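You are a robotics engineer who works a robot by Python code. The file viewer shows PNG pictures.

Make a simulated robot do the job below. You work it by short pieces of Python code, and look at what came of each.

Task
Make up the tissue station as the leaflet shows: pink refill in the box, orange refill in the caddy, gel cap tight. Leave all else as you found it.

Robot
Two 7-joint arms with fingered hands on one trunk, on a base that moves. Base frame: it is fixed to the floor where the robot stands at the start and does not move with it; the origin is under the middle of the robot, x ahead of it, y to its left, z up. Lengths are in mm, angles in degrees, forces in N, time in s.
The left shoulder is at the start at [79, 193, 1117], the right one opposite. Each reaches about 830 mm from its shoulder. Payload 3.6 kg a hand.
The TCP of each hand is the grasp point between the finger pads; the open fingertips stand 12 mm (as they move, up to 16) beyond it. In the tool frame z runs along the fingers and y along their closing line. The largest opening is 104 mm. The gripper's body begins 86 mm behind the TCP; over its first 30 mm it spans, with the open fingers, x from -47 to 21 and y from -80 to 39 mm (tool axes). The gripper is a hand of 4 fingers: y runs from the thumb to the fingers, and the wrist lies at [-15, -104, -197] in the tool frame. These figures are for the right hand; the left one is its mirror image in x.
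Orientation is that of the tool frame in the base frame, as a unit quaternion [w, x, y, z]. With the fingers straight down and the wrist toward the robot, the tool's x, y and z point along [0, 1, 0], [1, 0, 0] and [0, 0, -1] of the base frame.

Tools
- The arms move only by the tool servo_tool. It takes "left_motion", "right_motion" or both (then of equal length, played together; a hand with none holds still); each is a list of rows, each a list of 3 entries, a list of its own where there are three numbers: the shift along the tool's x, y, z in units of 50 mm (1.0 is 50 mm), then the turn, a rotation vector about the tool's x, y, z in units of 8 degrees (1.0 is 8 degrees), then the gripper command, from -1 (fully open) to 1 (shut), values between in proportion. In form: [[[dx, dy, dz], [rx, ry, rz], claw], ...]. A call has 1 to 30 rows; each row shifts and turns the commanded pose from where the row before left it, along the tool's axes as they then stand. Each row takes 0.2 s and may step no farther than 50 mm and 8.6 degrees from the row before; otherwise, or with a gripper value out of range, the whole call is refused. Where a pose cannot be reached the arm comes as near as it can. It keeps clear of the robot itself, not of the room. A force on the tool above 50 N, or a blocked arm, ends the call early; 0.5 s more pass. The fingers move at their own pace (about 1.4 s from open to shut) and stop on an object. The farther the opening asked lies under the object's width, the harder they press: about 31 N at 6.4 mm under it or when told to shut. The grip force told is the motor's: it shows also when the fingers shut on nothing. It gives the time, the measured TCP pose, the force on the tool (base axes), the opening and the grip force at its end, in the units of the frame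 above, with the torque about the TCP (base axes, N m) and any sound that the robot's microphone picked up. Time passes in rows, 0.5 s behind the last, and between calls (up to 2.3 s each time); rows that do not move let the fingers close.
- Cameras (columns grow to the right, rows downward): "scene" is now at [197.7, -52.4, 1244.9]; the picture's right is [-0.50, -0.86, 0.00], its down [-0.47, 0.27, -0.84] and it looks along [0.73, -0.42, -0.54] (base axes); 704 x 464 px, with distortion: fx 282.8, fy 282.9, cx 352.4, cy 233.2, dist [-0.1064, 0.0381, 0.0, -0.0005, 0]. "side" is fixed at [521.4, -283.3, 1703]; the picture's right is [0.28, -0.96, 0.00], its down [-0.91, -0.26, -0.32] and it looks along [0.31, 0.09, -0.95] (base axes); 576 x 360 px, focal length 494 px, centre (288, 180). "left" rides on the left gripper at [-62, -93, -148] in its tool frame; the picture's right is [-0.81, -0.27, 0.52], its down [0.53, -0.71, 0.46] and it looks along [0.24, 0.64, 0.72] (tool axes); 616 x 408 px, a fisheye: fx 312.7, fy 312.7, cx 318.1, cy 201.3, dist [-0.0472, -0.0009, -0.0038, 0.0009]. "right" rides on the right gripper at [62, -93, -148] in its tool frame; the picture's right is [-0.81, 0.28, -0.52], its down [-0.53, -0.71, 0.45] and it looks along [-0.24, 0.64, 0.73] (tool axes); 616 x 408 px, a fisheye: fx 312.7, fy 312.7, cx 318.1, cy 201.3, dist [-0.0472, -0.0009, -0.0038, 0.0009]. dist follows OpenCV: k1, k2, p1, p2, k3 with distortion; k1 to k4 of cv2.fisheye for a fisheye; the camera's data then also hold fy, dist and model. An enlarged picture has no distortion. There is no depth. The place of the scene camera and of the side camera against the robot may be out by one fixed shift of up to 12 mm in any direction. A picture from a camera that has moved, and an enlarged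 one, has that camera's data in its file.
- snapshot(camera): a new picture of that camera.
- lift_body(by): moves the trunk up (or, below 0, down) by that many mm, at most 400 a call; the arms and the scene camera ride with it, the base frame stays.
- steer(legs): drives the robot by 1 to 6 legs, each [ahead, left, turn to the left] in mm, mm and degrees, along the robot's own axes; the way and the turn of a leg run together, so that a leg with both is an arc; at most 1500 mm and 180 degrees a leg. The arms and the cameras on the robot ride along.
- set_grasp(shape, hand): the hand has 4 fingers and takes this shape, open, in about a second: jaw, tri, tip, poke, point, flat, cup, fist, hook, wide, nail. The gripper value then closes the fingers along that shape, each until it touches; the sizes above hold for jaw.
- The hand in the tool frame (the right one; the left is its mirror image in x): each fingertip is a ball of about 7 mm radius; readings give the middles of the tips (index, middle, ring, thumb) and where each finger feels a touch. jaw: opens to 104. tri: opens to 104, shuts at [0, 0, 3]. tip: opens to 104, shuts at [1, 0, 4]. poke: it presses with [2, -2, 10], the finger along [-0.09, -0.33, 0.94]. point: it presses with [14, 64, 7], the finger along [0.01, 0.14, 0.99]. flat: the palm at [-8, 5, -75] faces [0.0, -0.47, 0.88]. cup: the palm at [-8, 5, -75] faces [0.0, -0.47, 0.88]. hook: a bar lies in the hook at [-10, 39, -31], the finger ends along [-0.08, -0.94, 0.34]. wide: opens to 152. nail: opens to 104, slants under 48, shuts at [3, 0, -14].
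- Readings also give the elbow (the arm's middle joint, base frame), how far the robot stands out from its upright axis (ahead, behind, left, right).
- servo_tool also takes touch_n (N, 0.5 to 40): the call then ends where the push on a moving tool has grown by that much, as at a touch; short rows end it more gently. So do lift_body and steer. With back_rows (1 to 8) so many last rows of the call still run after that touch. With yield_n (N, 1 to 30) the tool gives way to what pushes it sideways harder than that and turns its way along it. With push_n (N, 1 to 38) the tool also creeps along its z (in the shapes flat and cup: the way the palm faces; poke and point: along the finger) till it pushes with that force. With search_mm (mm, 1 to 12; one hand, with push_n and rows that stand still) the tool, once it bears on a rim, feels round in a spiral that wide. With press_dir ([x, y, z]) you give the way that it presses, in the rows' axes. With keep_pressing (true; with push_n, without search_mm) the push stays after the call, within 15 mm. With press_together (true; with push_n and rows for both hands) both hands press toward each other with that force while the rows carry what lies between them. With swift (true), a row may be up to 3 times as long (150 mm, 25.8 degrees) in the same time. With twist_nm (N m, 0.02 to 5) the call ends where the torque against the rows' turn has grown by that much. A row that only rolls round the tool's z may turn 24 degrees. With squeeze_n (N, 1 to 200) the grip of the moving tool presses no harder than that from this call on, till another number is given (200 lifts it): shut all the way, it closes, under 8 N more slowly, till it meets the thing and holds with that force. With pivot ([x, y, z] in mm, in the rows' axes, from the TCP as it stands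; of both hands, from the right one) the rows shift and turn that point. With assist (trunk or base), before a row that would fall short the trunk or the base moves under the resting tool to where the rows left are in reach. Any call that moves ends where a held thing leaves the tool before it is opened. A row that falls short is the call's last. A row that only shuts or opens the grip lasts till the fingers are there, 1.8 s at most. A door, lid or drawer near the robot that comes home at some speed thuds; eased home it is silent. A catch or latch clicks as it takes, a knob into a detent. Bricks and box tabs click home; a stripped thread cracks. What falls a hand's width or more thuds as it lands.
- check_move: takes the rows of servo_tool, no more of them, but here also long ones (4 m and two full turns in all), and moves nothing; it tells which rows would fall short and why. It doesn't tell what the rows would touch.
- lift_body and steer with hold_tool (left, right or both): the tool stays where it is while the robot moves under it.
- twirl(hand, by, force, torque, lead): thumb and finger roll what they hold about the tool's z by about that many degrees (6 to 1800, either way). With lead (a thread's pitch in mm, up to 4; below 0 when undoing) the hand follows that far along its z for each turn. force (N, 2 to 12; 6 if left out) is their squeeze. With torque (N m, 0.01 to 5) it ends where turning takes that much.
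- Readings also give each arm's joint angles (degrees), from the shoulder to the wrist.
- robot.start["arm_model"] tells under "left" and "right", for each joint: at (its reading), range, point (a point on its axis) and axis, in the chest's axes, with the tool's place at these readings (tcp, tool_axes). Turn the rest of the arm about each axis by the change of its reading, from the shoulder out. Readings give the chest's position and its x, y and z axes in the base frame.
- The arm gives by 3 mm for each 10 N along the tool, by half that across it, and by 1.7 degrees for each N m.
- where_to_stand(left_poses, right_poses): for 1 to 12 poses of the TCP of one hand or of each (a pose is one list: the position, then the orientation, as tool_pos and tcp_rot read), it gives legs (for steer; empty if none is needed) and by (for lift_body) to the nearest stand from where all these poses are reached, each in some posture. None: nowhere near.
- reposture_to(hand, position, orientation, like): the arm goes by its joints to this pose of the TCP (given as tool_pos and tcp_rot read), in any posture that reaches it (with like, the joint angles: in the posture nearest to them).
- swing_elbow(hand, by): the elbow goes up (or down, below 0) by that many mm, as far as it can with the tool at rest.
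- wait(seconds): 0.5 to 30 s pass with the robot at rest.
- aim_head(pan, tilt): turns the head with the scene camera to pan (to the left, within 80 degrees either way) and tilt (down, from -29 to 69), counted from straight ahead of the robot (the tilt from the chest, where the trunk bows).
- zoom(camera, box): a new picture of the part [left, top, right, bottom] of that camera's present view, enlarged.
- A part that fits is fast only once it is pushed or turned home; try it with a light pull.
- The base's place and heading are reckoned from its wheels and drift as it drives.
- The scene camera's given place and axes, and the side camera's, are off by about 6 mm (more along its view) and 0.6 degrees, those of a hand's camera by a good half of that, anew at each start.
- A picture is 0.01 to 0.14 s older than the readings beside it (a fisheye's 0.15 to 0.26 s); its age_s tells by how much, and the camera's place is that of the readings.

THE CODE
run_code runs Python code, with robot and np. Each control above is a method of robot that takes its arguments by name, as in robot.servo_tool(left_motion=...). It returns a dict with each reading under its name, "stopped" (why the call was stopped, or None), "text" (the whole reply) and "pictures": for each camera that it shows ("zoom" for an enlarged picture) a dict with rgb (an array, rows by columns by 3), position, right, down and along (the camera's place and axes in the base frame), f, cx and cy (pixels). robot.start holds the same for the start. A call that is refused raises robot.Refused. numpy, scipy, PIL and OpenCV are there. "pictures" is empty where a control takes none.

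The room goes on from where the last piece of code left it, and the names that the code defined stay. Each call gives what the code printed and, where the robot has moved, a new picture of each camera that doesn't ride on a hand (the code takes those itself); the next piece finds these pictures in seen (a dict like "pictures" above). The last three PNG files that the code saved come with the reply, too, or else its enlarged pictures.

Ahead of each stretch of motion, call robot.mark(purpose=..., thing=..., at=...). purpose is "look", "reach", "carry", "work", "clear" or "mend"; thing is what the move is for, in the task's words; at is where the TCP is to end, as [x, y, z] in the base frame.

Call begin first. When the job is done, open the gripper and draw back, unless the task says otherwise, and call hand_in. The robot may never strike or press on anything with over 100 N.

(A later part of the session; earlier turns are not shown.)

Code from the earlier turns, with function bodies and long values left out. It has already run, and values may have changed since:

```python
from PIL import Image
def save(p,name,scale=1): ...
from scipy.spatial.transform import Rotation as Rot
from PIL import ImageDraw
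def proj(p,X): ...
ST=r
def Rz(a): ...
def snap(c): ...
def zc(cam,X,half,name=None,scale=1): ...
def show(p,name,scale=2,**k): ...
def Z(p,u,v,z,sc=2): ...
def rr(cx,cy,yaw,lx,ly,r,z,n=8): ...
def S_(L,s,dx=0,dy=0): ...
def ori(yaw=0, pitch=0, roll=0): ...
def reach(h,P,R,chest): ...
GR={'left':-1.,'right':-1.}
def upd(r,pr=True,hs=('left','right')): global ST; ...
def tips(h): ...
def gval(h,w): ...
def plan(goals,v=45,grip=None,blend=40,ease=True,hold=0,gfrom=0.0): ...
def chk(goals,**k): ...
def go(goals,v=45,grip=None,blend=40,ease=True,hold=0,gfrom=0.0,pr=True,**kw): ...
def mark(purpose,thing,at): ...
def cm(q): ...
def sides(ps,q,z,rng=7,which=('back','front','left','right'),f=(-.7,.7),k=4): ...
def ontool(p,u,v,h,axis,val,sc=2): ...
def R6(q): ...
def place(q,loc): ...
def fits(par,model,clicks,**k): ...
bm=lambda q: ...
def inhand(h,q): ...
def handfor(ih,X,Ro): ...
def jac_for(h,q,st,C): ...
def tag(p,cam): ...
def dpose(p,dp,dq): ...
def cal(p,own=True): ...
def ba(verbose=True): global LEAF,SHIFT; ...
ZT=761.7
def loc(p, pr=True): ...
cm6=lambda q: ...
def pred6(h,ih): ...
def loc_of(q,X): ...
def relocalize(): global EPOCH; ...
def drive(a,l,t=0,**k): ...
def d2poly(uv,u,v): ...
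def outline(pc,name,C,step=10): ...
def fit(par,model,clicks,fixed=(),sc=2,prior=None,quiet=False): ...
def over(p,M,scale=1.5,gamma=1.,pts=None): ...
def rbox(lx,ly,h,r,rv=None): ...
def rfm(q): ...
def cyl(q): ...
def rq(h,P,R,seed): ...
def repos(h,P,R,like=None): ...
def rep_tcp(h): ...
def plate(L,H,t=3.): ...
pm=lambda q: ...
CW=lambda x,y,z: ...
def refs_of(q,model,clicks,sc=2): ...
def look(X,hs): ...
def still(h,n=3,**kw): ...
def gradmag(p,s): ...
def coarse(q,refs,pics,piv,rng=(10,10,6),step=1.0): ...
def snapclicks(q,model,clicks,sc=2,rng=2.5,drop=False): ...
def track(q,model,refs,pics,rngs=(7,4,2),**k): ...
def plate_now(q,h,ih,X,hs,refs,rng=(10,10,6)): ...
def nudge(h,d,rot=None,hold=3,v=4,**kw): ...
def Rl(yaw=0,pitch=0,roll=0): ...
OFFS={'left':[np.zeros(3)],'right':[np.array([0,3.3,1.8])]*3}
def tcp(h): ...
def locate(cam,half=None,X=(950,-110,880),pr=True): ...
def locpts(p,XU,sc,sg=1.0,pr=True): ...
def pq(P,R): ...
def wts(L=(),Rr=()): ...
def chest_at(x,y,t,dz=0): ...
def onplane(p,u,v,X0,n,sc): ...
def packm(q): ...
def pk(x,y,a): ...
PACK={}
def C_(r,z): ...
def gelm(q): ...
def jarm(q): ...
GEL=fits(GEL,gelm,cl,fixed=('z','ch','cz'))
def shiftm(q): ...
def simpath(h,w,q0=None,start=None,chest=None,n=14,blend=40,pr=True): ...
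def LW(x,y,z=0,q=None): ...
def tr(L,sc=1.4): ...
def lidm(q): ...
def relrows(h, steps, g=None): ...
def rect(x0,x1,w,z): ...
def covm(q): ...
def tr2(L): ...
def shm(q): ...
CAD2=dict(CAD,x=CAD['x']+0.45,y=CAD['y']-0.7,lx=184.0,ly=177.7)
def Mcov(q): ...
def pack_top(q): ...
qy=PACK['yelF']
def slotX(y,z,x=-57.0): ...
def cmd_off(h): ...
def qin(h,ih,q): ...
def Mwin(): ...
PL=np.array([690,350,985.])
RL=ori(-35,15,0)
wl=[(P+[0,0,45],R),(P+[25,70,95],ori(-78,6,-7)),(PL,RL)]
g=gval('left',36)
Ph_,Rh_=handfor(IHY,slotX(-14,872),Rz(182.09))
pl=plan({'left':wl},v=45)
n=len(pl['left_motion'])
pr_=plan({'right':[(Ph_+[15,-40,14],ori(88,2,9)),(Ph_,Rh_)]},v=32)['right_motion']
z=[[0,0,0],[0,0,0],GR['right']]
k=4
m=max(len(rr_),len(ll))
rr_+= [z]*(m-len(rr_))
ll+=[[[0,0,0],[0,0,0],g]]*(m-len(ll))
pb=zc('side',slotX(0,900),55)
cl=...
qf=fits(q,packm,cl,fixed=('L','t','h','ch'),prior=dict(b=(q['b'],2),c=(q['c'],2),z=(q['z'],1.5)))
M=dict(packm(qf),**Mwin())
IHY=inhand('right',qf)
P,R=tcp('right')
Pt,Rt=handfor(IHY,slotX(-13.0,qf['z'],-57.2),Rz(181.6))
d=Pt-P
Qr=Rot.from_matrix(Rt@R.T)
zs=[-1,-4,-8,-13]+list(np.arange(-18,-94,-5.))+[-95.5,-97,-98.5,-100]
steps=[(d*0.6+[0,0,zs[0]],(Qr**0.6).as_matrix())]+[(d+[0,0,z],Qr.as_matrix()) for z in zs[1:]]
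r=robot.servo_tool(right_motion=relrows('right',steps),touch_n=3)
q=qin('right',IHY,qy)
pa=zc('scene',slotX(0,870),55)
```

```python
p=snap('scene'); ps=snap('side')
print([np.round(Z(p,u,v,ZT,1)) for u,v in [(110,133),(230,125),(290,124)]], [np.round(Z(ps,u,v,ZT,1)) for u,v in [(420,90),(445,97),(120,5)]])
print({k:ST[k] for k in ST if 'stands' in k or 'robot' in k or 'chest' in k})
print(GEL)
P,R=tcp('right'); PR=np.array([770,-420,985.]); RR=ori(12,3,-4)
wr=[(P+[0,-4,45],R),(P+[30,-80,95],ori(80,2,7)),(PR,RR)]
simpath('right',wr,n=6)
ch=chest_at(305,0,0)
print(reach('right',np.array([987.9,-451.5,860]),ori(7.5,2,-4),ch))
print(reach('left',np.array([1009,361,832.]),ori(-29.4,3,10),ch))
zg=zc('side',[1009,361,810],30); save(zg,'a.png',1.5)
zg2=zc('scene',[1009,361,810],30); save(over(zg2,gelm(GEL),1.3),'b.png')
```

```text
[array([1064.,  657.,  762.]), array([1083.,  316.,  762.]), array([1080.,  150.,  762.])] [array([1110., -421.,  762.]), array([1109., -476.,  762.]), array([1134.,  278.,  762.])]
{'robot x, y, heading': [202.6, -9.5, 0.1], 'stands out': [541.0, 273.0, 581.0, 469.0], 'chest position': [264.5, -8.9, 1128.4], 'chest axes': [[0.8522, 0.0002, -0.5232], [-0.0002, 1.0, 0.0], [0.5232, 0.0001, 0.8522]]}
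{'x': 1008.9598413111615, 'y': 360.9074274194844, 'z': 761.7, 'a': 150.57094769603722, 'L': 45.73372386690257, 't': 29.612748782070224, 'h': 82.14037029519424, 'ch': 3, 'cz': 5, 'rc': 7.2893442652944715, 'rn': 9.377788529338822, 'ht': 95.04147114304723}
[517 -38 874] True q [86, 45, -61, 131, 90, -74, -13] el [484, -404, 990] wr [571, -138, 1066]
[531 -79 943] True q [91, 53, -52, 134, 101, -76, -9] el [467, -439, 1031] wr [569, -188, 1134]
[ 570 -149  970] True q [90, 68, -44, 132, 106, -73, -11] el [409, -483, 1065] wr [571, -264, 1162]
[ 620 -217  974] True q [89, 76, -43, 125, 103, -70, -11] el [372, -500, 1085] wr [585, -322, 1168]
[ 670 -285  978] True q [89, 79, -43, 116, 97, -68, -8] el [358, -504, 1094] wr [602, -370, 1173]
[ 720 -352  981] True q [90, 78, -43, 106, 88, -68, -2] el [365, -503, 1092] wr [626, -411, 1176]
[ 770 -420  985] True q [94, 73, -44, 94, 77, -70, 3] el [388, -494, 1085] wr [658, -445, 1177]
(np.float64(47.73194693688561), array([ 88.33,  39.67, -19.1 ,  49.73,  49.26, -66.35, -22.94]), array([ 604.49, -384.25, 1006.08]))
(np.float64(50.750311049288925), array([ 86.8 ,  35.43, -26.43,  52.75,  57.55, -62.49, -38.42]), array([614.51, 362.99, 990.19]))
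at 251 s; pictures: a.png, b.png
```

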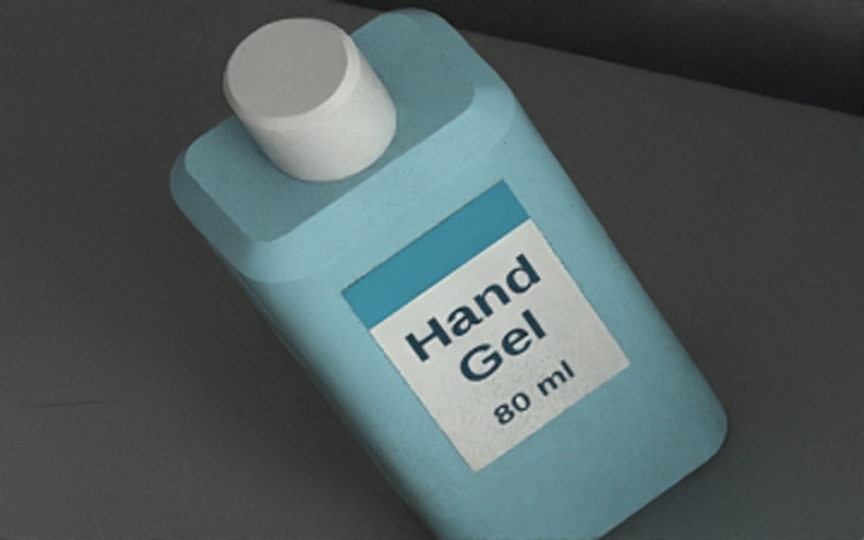

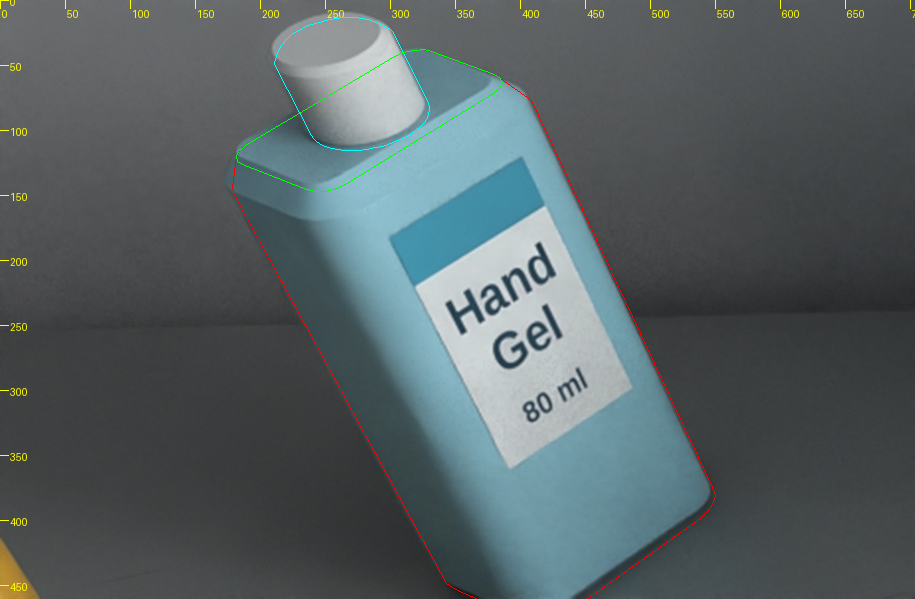

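```python
P,R=tcp('right'); mark('clear','yellow pack',PR)
g=gval('right',30); r=robot.servo_tool(right_motion=[[[0,-2.2/50,0],[0,0,0],g]]); GR['right']=g; upd(r,True,['right'])
P,R=tcp('right'); wr=[(P+[0,-1,45],R),(P+[30,-80,95],ori(80,2,7)),(PR,RR)]
r=go({'right':wr},v=45,grip={'right':gval('right',72)},gfrom=0.4)
pa=zc('scene',slotX(0,870),60); save(over(pa,Mwin(),1.5),'a.png')
pb=zc('side',slotX(0,870),60); save(over(pb,Mwin(),2),'b.png')
```

```text
> right joints allow a turn about the tool's z of: [30.0, -190.0]
right P [517.47 -39.45 872.1 ] ypr [93.86, -0.14, 9.65] F [-0.5, -0.4, 0.9] M [-0.02, 0.02, 0.01] w 21.0 g 0.0 q [85, 46, -62, 131, 90, -73, -14] el [478, -407, 989]
    right_touch [None, [-9.3, 7.7, 2.9], None, [-0.4, -14.1, 3.0]]
  > right joints allow a turn about the tool's z of: [170.0, -90.0]
right P [ 769.5  -422.33  984.3 ] ypr [11.68, 2.97, -3.64] F [-0.2, 0.0, 0.0] M [0.01, 0.01, 0.0] w 75.0 g 0.1 q [91, 73, -42, 94, 76, -69, 3] el [388, -494, 1083]
at 255 s; pictures: scene, side, a.png, b.png
```

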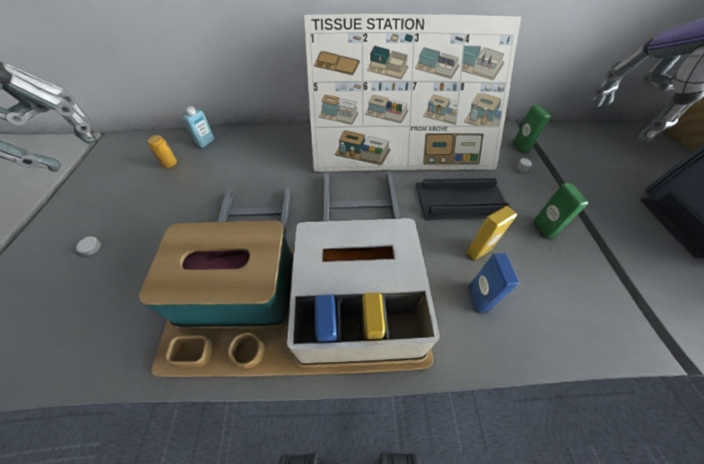

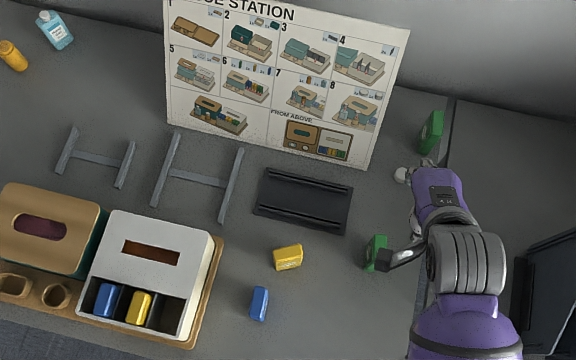

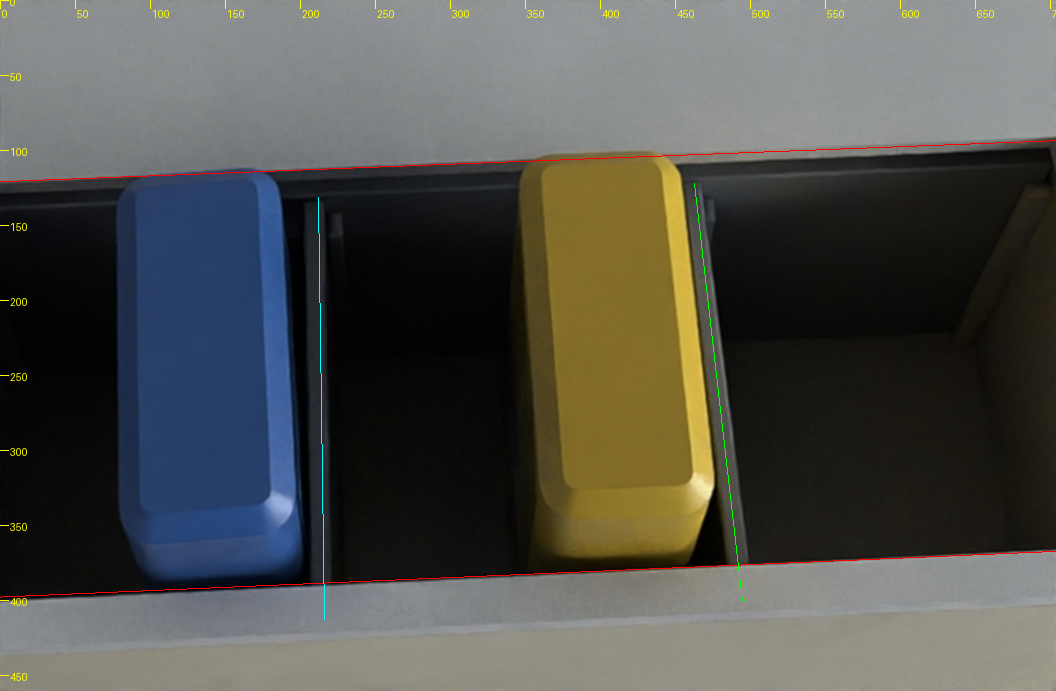

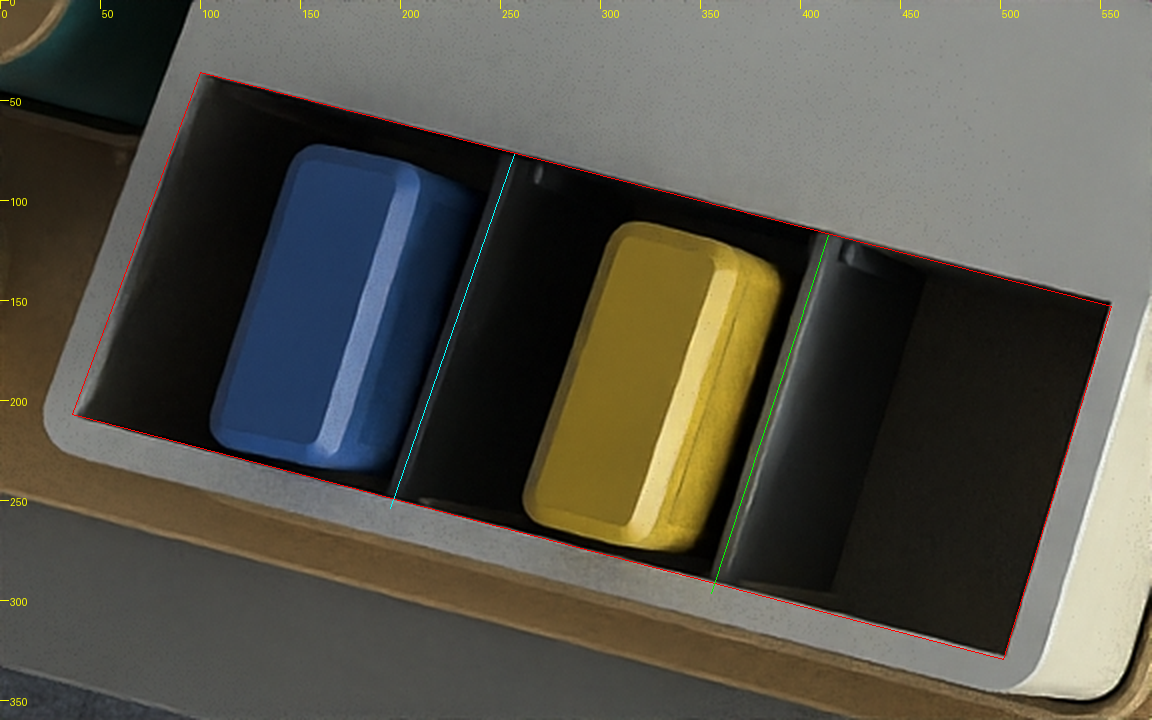

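```python
q0=dict(x=519,y=16,z=775.5,a=1,L=51,t=23,h=104,ch=3,b=0,c=0)
cl=[(pa,'top',S_([(137,300),(139,450),(200,511),(267,450),(259,300),(200,179)],1.5)),(pa,'H',S_([(117,300),(119,480),(210,170)],1.5)),
    (pb,'H',S_([(262,240),(225,360),(280,457),(370,154)],2)),(pb,'top',S_([(372,260),(338,370),(280,436)],2))]
SB2=fits(q0,packm,cl,fixed=('L','t','h','ch','b','c','z')); print(loc_of(CAD2,[SB2['x'],SB2['y'],0]))
cl=[(pa,'top',S_([(547,260),(559,420),(630,485),(687,420),(669,240),(600,163)],1.5)),(pa,'H',S_([(600,152),(700,330)],1.5)),
    (pb,'H',S_([(578,320),(540,440),(600,541),(690,233)],2)),(pb,'top',S_([(693,340),(655,460),(590,518)],2))]
SY2=fits(dict(q0,y=-41),packm,cl,fixed=('L','t','h','ch','b','c','z')); print(loc_of(CAD2,[SY2['x'],SY2['y'],0]))
ha=zc('scene',[495,175,795],58); hb=zc('side',[495,175,795],48)
show(ha,'a.png',1.6); show(hb,'b.png',2)
ca=zc('scene',[900,-408,770],24); cb=zc('side',[900,-408,770],24); show(ca,'c.png',1.2)
```

```text
x=517.16(0.1) y=16.12(0.1) a=4.51(0.3) | res rms 0.86 max 1.6
[-58.82  44.24   0.  ]
x=519.75(0.1) y=-39.95(0.1) a=2.17(0.3) | res rms 0.63 max 1.1
[-58.27 -11.88   0.  ]
at 255 s; pictures: a.png, b.png, c.png
```

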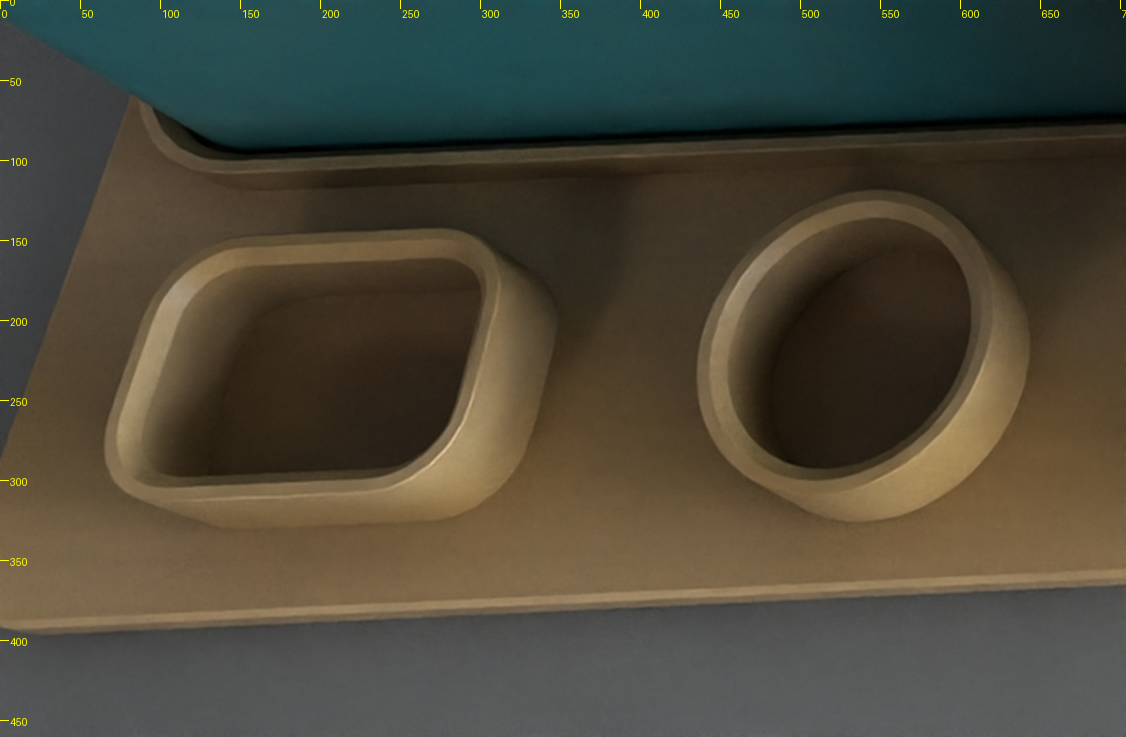

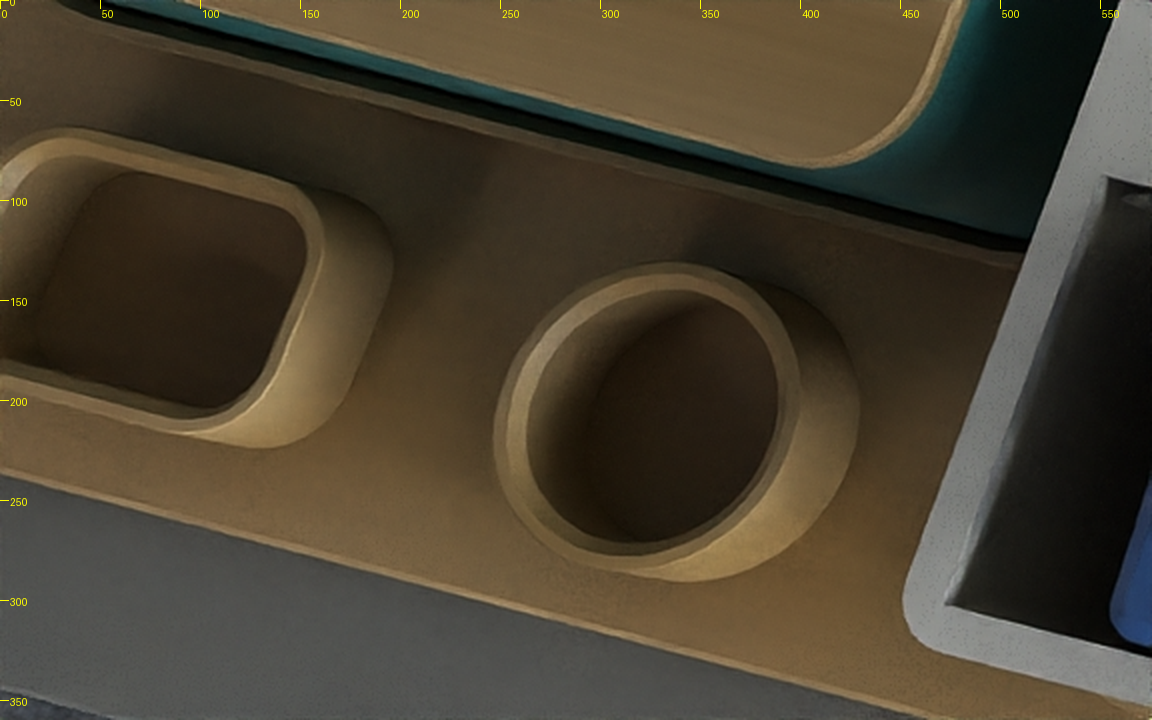

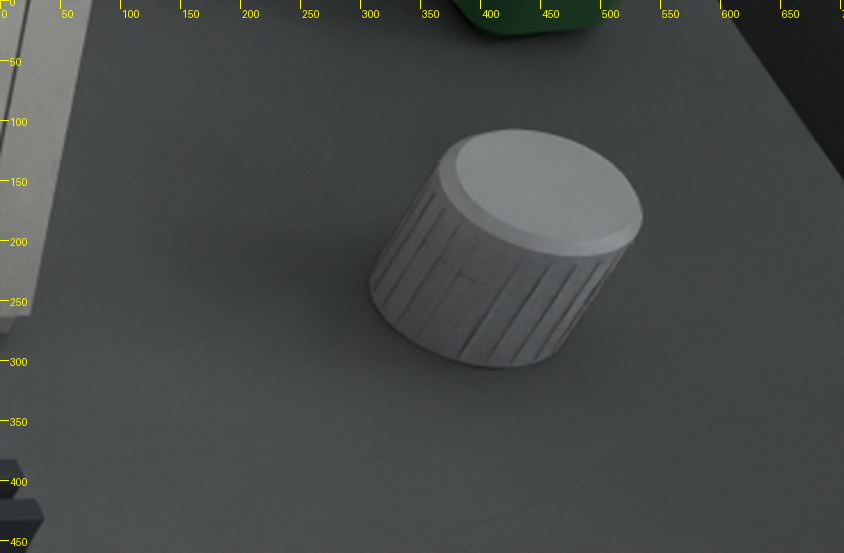

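```python
def rhm(q): return place(q,dict(Ho=np.vstack([C_(q['ro'],0),C_(q['ro'],q['h'])]),out=C_(q['ro'],q['h']),inn=C_(q['ri'],q['h']-q['cz']),fl=C_(q['ri'],q['f'])))
def ohm(q):
    o=lambda e,z: rr(0,0,0,q['L']-2*e,q['t']-2*e,max(q['rc']-e,.5),z,8)
    return place(q,dict(Ho=np.vstack([o(0,0),o(0,q['h'])]),out=o(0,q['h']),inn=o(q['w'],q['h']-q['cz']),fl=o(q['w'],q['f'])))
cl=[(ha,'out',S_([(698,360),(740,255),(800,205),(880,190),(950,215),(760,475),(830,493)],1.6)),
    (ha,'Ho',S_([(1029,350),(1000,432),(940,495),(860,521)],1.6)),
    (ha,'inn',S_([(729,370),(770,277),(880,217),(971,310),(935,405),(830,468)],1.6)),
    (ha,'fl',S_([(775,370),(810,295)],1.6)),
    (hb,'out',S_([(494,440),(530,335),(600,278),(680,262),(540,535),(620,571)],2)),
    (hb,'Ho',S_([(860,410),(830,505),(760,565),(690,581)],2)),
    (hb,'inn',S_([(528,430),(580,325),(680,290),(778,390),(740,490),(630,542)],2)),
    (hb,'fl',S_([(595,420),(650,330)],2))]
RH=fits(dict(x=496,y=132.5,z=774,a=0,ro=22.5,ri=19,h=26,cz=2,f=0),rhm,cl,fixed=('a','f'))
cl=[(ha,'out',S_([(300,234),(420,229),(140,335),(110,425),(220,501),(340,497),(190,252)],1.6)),
    (ha,'Ho',S_([(548,375),(535,430),(300,527),(400,522),(500,495)],1.6)),
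    (ha,'inn',S_([(300,263),(420,258),(170,345),(150,415),(240,476),(340,472),(474,340),(462,390)],1.6)),
    (ha,'fl',S_([(350,295),(430,292),(225,385)],1.6)),
    (hb,'out',S_([(130,137),(260,172),(30,390),(140,422),(30,143)],2)),
    (hb,'Ho',S_([(385,300),(360,365),(260,447)],2)),
    (hb,'inn',S_([(150,167),(250,196),(40,369),(150,399),(295,290),(275,343)],2)),
    (hb,'fl',S_([(70,220),(50,265)],2))]
OH=fits(dict(x=493,y=216,z=774,a=92,L=55,t=38,rc=11,w=3.5,h=26,cz=2,f=0),ohm,cl,fixed=('f',))
M=dict(rhm(RH)); M.update({k+'2':v for k,v in ohm(OH).items()})
save(over(ha,M,1.6),'a.png'); save(over(hb,M,2),'b.png'); show(cb,'c.png',1.5)
```

```text
x=498.74(0.1) y=135.07(0.2) z=769.43(0.6) ro=22.56(0.1) ri=18.64(0.1) h=22.33(0.5) cz=2.59(0.4) | res rms 1.84 max 4.6
x=495.65(0.1) y=218.92(0.2) z=768.91(0.5) a=91.64(0.3) L=55.71(0.2) t=38.90(0.1) rc=11.48(0.5) w=3.84(0.1) h=22.23(0.4) cz=2.92(0.3) | res rms 2.05 max 9.9
at 255 s; pictures: a.png, b.png, c.png
```

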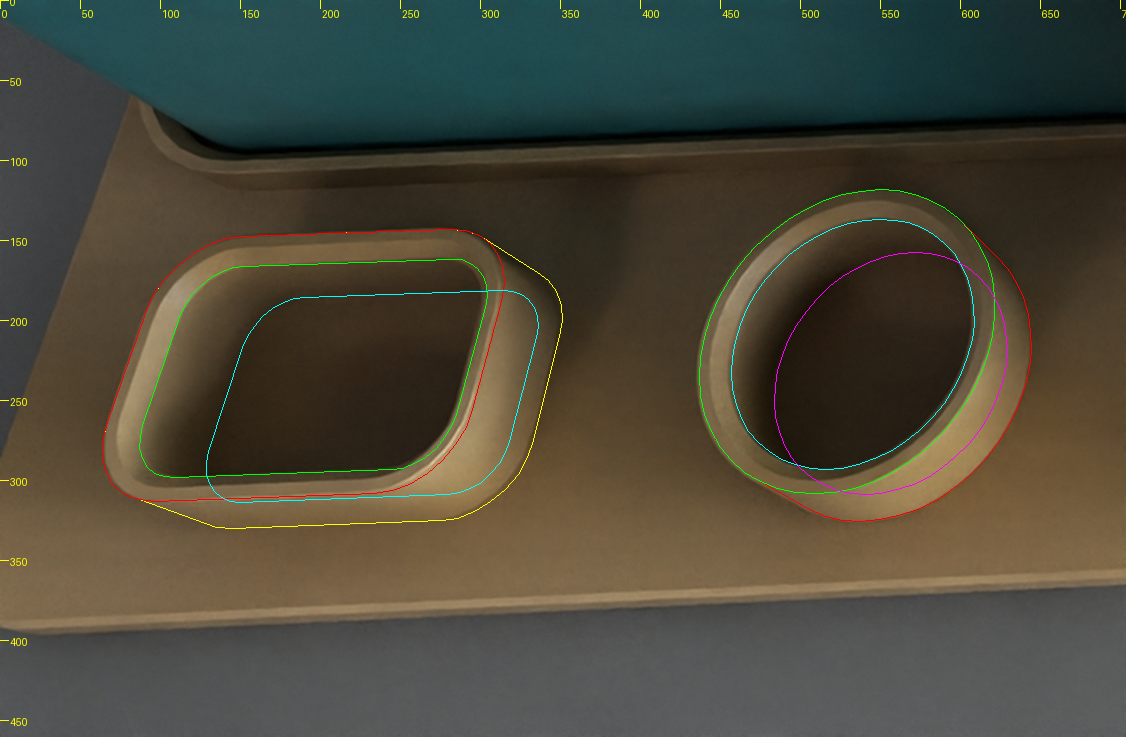

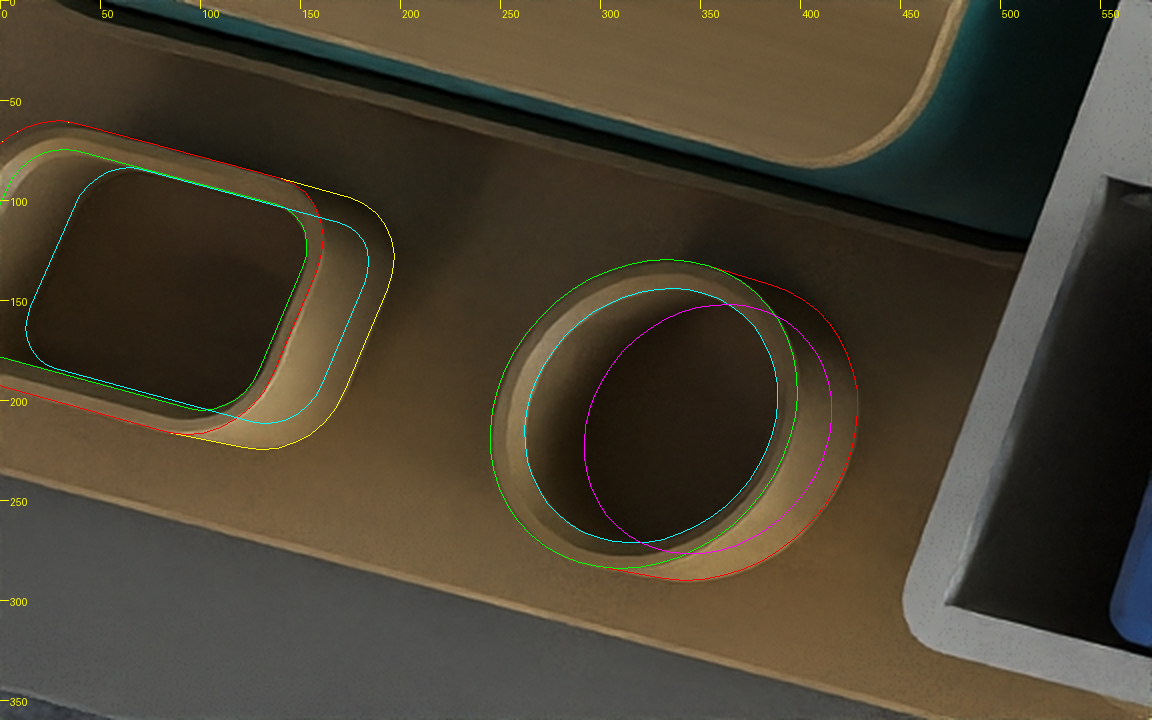

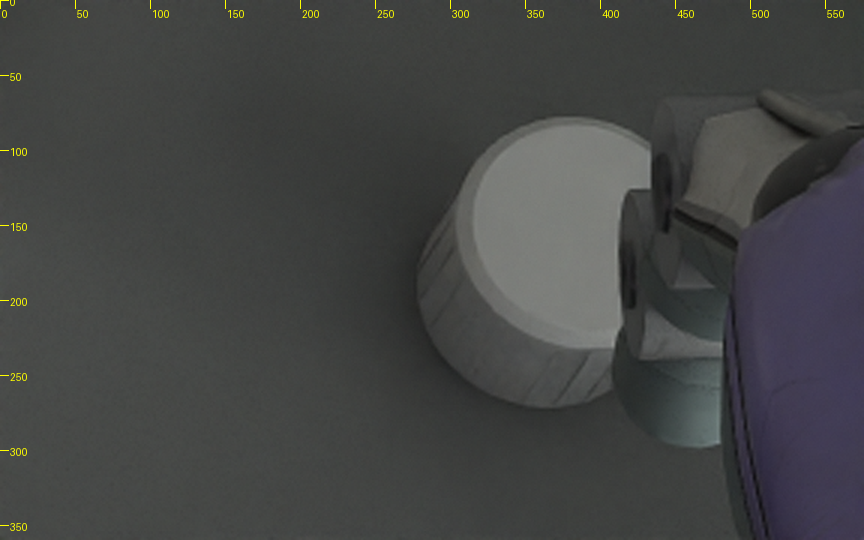

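```python
def capm(q): return place(q,dict(H=np.vstack([C_(q['r'],0),C_(q['r'],q['h']-q['ch']),C_(q['r']-q['ch'],q['h'])]),top=C_(q['r']-q['ch'],q['h'])))
cl=[(ca,'H',S_([(370,288),(400,226),(440,167),(410,340),(500,367),(560,346),(600,287),(642,215),(520,129)],1.2)),
    (ca,'top',S_([(457,168),(500,222),(580,241),(600,160)],1.2)),
    (cb,'H',S_([(417,290),(450,365),(540,407),(440,225),(500,140),(570,117)],1.5)),
    (cb,'top',S_([(474,220),(510,300),(590,333)],1.5))]
CAP=fits(dict(x=900,y=-408,z=ZT,a=0,r=12.5,h=18,ch=1.5),capm,cl,fixed=('a','z'))
save(over(ca,capm(CAP),1.2),'a.png'); save(over(cb,capm(CAP),1.5),'b.png')
mark('reach','green pack',tcp('right')[0]+[103,10,0])
r=drive(103,10,0)
```

```text
x=903.93(0.1) y=-421.05(0.1) r=13.41(0.1) h=22.04(0.1) ch=1.36(0.1) | res rms 1.03 max 2.4
left P [796.43 359.19 984.6 ] ypr [-34.75, 15.43, -0.02] F [-0.2, 0.6, -0.1] M [-0.01, 0.06, 0.0] w 35.0 g 0.2 q [116, 94, -80, 109, 114, -46, -28] el [391, 505, 1122]
right P [ 872.4  -413.14  985.5 ] ypr [11.69, 3.03, -3.89] F [0.2, 0.4, 0.0] M [0.03, 0.02, 0.01] w 75.0 g 0.0 q [91, 73, -42, 94, 76, -69, 3] el [488, -485, 1085]
epoch 3 69 pts rms 0.07 [2.97, -0.31, -0.04, 0.0, -0.02, 0.01, -0.0, 0.44, 0.64] robot [302.9, 2.0, 0.1] chest [366.8, 1.8, 1130.6]
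at 257 s; pictures: scene, side, a.png, b.png
```

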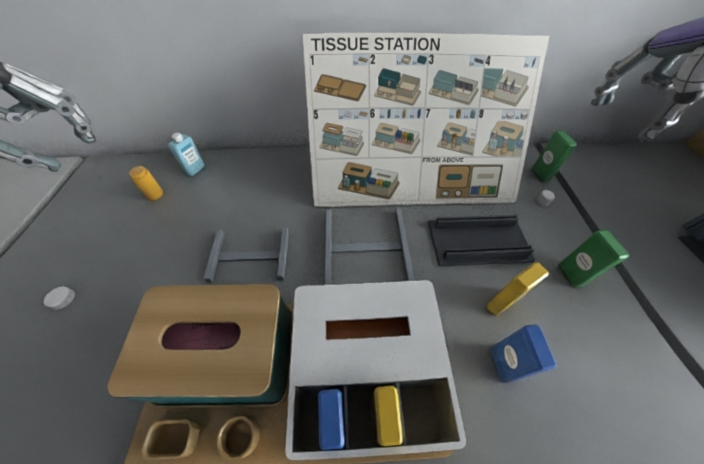

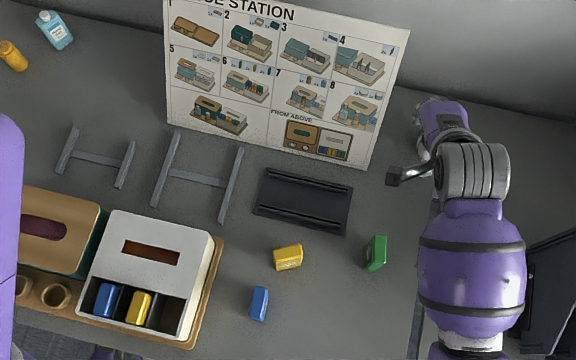

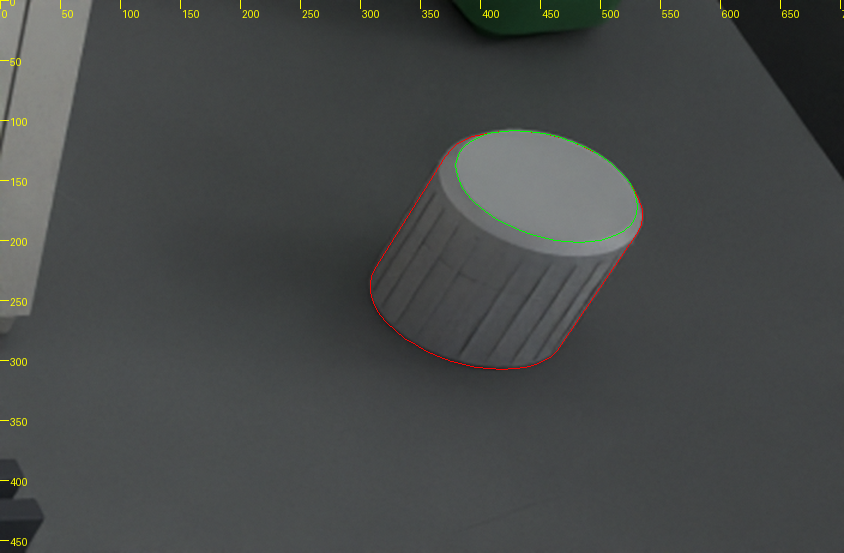

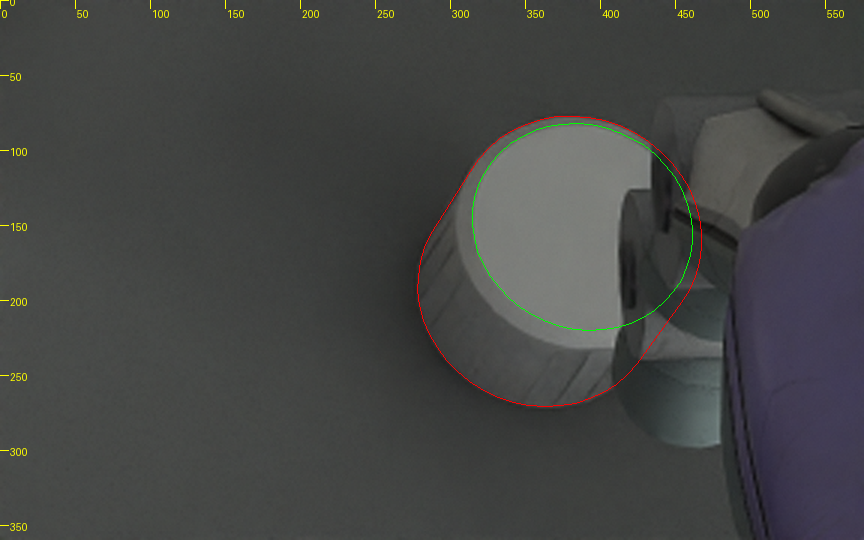

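```python
print(PACK['grnF'])
ga=zc('scene',[988,-451,815],36); gb=zc('scene',[1009,361,810],36); gc=zc('right',[988,-451,815],70)
save(over(ga,packm(PACK['grnF']),1.3),'a.png'); save(over(gb,gelm(GEL),1.3),'b.png'); save(over(gc,packm(PACK['grnF']),1.3),'c.png')
```

```text
{'x': 987.8582510128577, 'y': -451.4970202644286, 'z': 761.7, 'a': 7.52938504360176, 'L': 50.79168591661459, 't': 22.811446230427947, 'h': 104.62433528096327, 'ch': 2.795289455208832}
at 257 s; pictures: a.png, b.png, c.png
```

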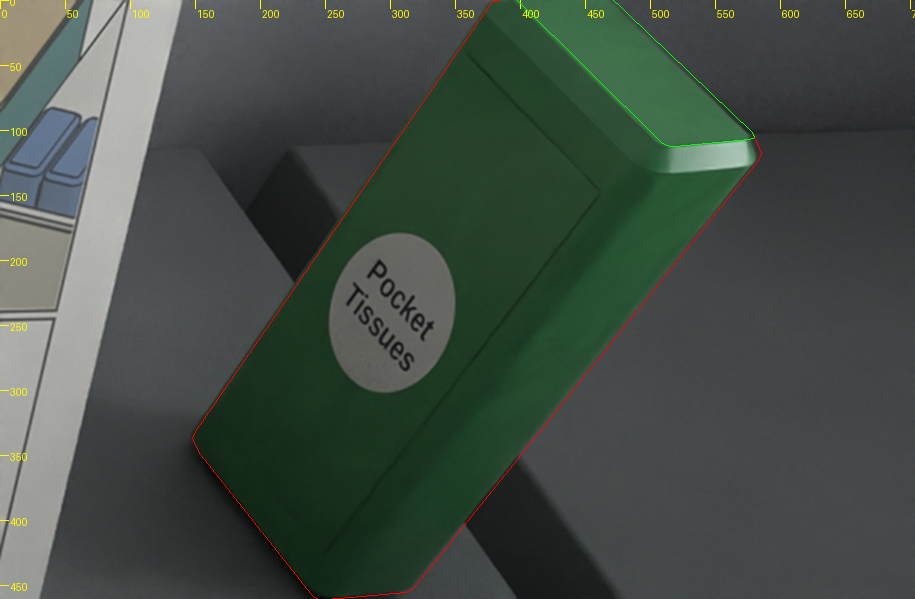

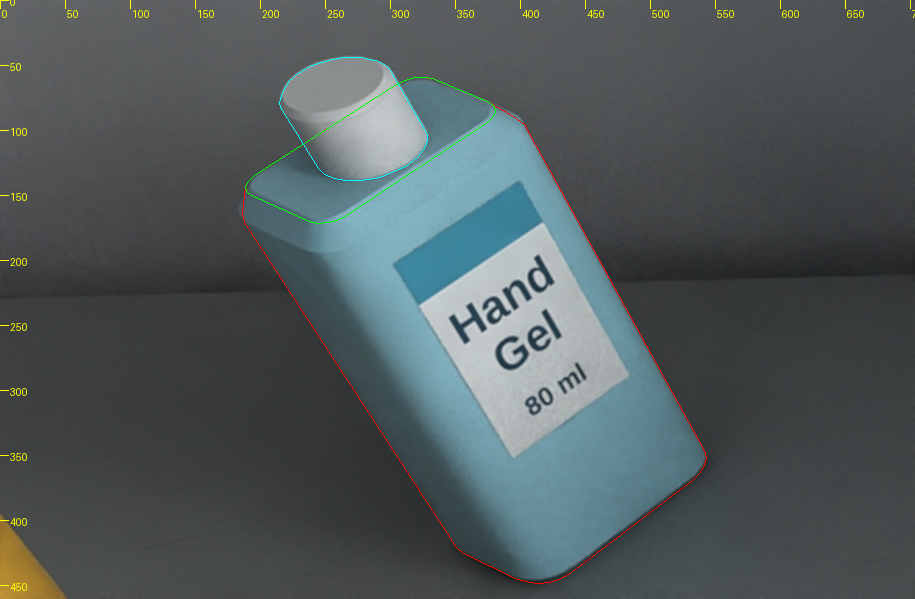

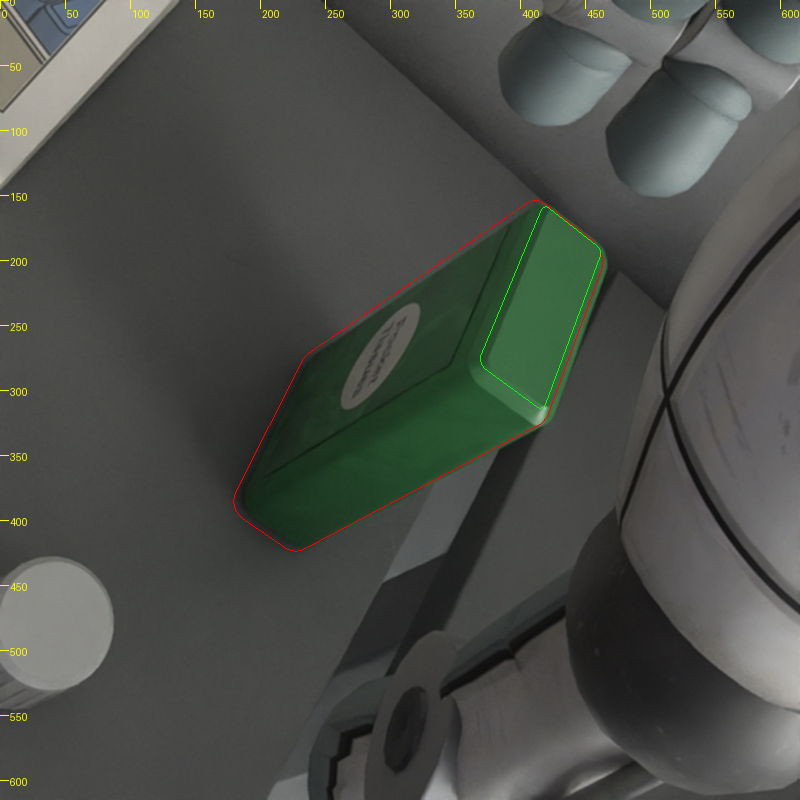

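```python
qg=PACK['grnF']; PG=np.array([qg['x'],qg['y'],861.5]); RG=ori(qg['a'],2,-3)
PE=np.array([GEL['x'],GEL['y'],832.]); RE=ori(GEL['a']-180,3,10)
# put the mid-point of the tips (tool z = 3.3) on the axis
PG=PG-RG@[0,0,3.3]*[1,1,0]; PE=PE-RE@[0,0,3.3]*[1,1,0]
wl=[(PE+[-25,0,85],RE),(PE+[0,0,28],RE)]; wr=[(PG+[-15,5,65],RG),(PG+[0,0,22],RG)]
chk({'left':wl+[(PE,RE)],'right':wr+[(PG,RG)]})
mark('reach','green pack',PG)
r=go({'left':wl,'right':wr},v=42,grip={'left':gval('left',66),'right':gval('right',70)},hold=1)
def tipm(h): 
    T=tips(h); t=np.linspace(0,2*np.pi,25); return T
def tipov(p,h,M=None,scale=1.3,gamma=1.):
    im=Image.fromarray(over(p,M or {},scale,gamma=gamma)); d=ImageDraw.Draw(im); pc=cal(p)
    for i in (0,1,3):
        X=tips(h)[i]; u,v=proj(pc,X)*scale; n=X-pc['position']; e=np.cross(n,[0,0,1.]); e/=np.linalg.norm(e); rr_=np.hypot(*(proj(pc,X+7*e)*scale-[u,v]))
        d.ellipse([u-rr_,v-rr_,u+rr_,v+rr_],outline='orange')
    return np.array(im)
ga=zc('scene',PG+[0,0,10],36); gb=zc('scene',PE+[0,0,12],36); gc=zc('right',PG+[0,0,0],110); gd=zc('left',PE,110)
save(tipov(ga,'right',packm(qg)),'a.png'); save(tipov(gb,'left',gelm(GEL)),'b.png')
save(np.hstack([tipov(gc,'right',packm(qg),1.0),tipov(gd,'left',gelm(GEL),1.0)]),'c.png')
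```

```text
9 rows: every row is in reach
left fingertips at the last pose, as now bent (base frame): [[1022.0, 341.0, 827.0], [1029.0, 355.0, 830.0], [1002.0, 377.0, 889.0], [981.0, 373.0, 827.0]]
right fingertips at the last pose, as now bent (base frame): [[1027.0, -436.0, 856.0], [1029.0, -454.0, 857.0], [980.0, -474.0, 915.0], [942.0, -457.0, 854.0]]
  > left joints allow a turn about the tool's z of: [20.0, -120.0]
  > right joints allow a turn about the tool's z of: [100.0, -20.0]
left P [1007.3   358.57  859.5 ] ypr [-29.61, 3.21, 9.83] F [0.5, 0.4, 0.4] M [0.02, -0.03, 0.0] w 66.7 g 0.0 q [109, 49, -81, 57, 92, -45, -29] el [605, 411, 1078]
right P [ 986.89 -451.02  884.  ] ypr [7.72, 2.08, -2.9] F [0.7, 0.2, 0.3] M [0.04, -0.01, 0.02] w 71.4 g 0.0 q [96, 49, -44, 51, 68, -60, -17] el [593, -412, 1047]
at 259 s; pictures: scene, side, a.png, b.png, c.png
```

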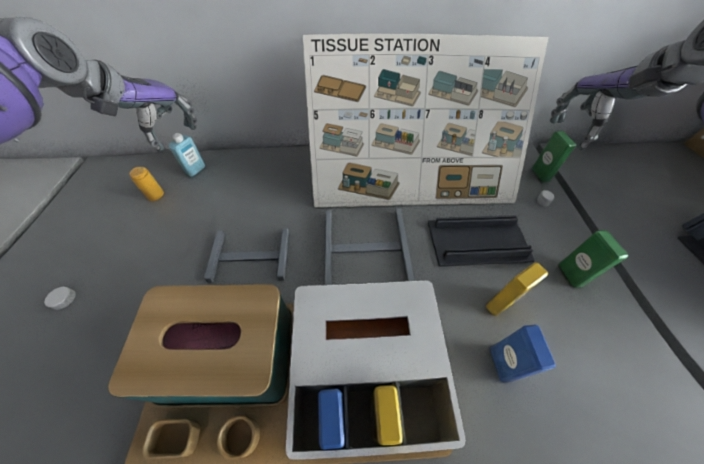

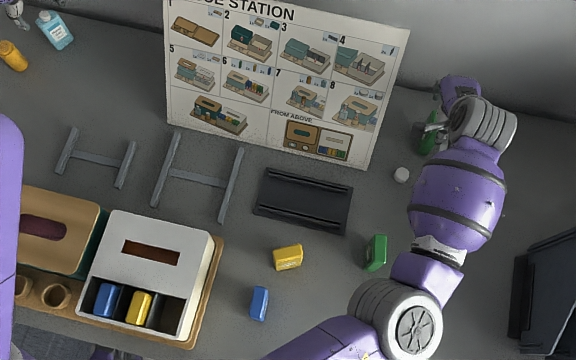

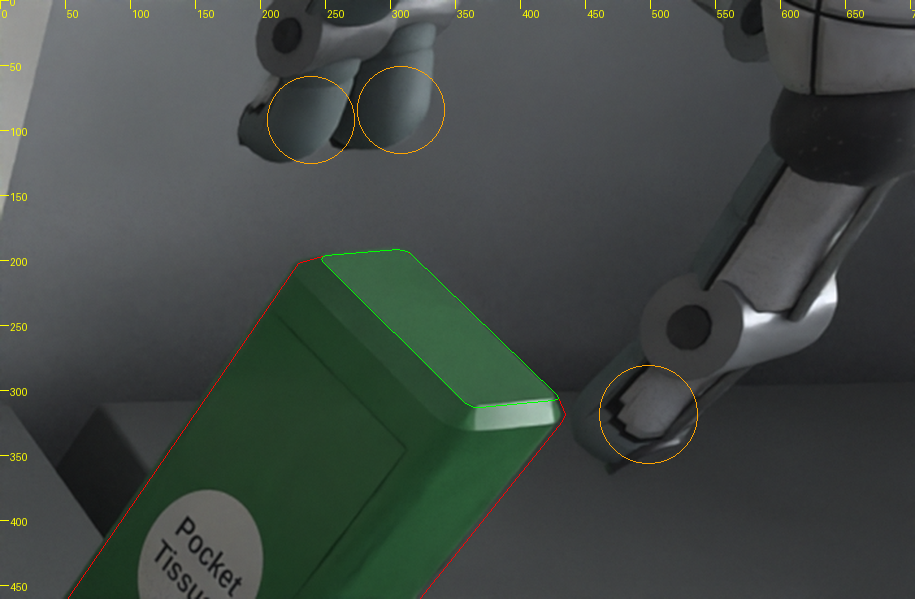

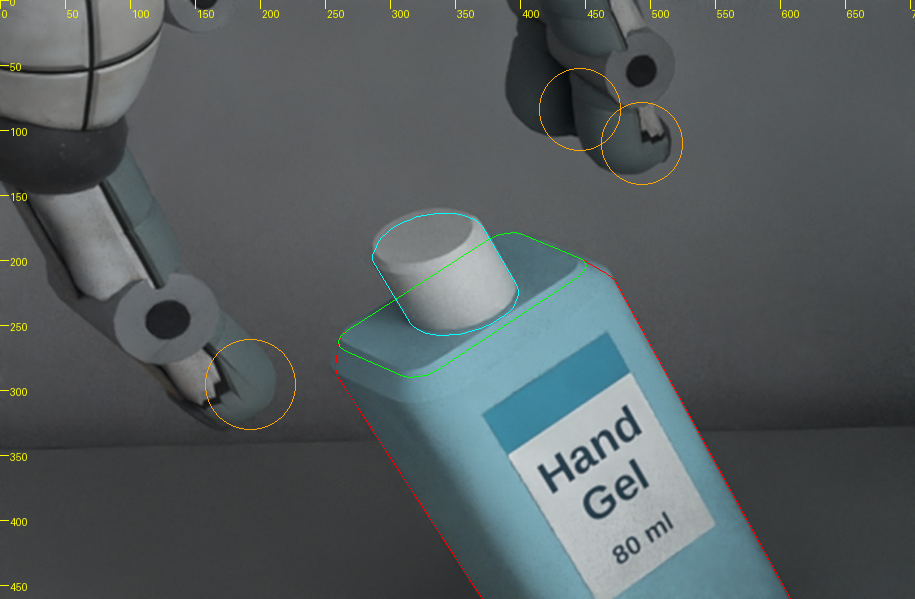

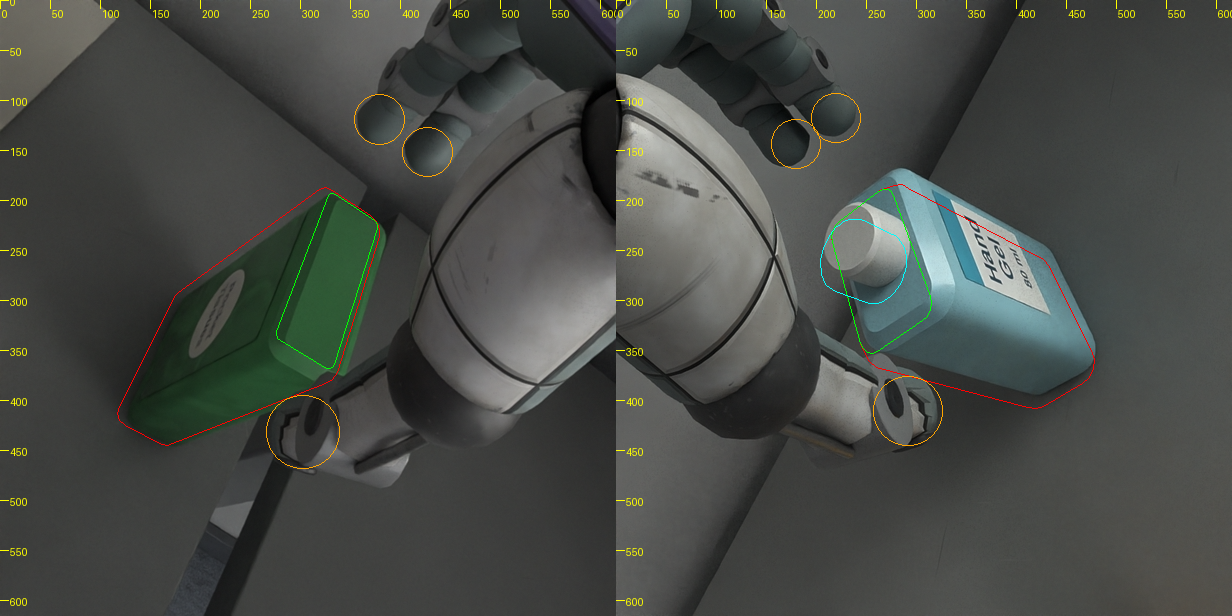

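```python
OFFS['left']=[OFFS['left'][-1]+[-2.1,3.4,0]]; OFFS['right']=[OFFS['right'][-1]+[1.2,2.8,0]]
dl=PE-tcp('left')[0]; dr=PG-tcp('right')[0]; print(dl,dr)
f=[(0.6,0.2),(1,0.5),(1,0.8),(1,1)]
mark('reach','green pack',PG)
r=robot.servo_tool(left_motion=relrows('left',[(dl*[a,a,b],None) for a,b in f]),right_motion=relrows('right',[(dr*[a,a,b],None) for a,b in f])); upd(r)
ga=zc('scene',PG+[0,0,0],30); gb=zc('scene',PE+[0,0,5],30); gc=zc('right',PG+[0,0,0],100); gd=zc('left',PE,100)
save(tipov(ga,'right',packm(qg)),'a.png'); save(tipov(gb,'left',gelm(GEL)),'b.png')
save(np.hstack([tipov(gc,'right',packm(qg),1.0),tipov(gd,'left',gelm(GEL),1.0)]),'c.png')
print(tips('right'),tips('left'))
```

```text
[  3.33  -1.47 -27.5 ] [ -0.37  -3.12 -22.5 ]
  > left joints allow a turn about the tool's z of: [20.0, -10.0]
  > right joints allow a turn about the tool's z of: [90.0, -20.0]
left P [1009.7   359.96  833.4 ] ypr [-29.61, 3.21, 9.83] F [0.1, 0.9, -0.1] M [0.01, 0.0, 0.01] w 66.7 g 0.0 q [107, 47, -82, 54, 95, -42, -31] el [611, 405, 1067]
right P [ 989.59 -450.32  861.5 ] ypr [7.72, 2.08, -2.9] F [-0.3, -0.2, 0.5] M [-0.02, 0.01, 0.02] w 71.4 g 0.2 q [94, 48, -44, 48, 69, -58, -19] el [595, -407, 1036]
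[[1030.38 -437.    859.23]
 [1032.67 -454.05  859.7 ]
 [ 983.92 -473.2   919.01]
 [ 947.14 -456.23  856.95]] [[1041.38  334.11  830.51]
 [1047.97  346.4   833.22]
 [1008.14  377.96  891.11]
 [ 974.81  380.4   827.47]]
at 260 s; pictures: scene, side, a.png, b.png, c.png
```

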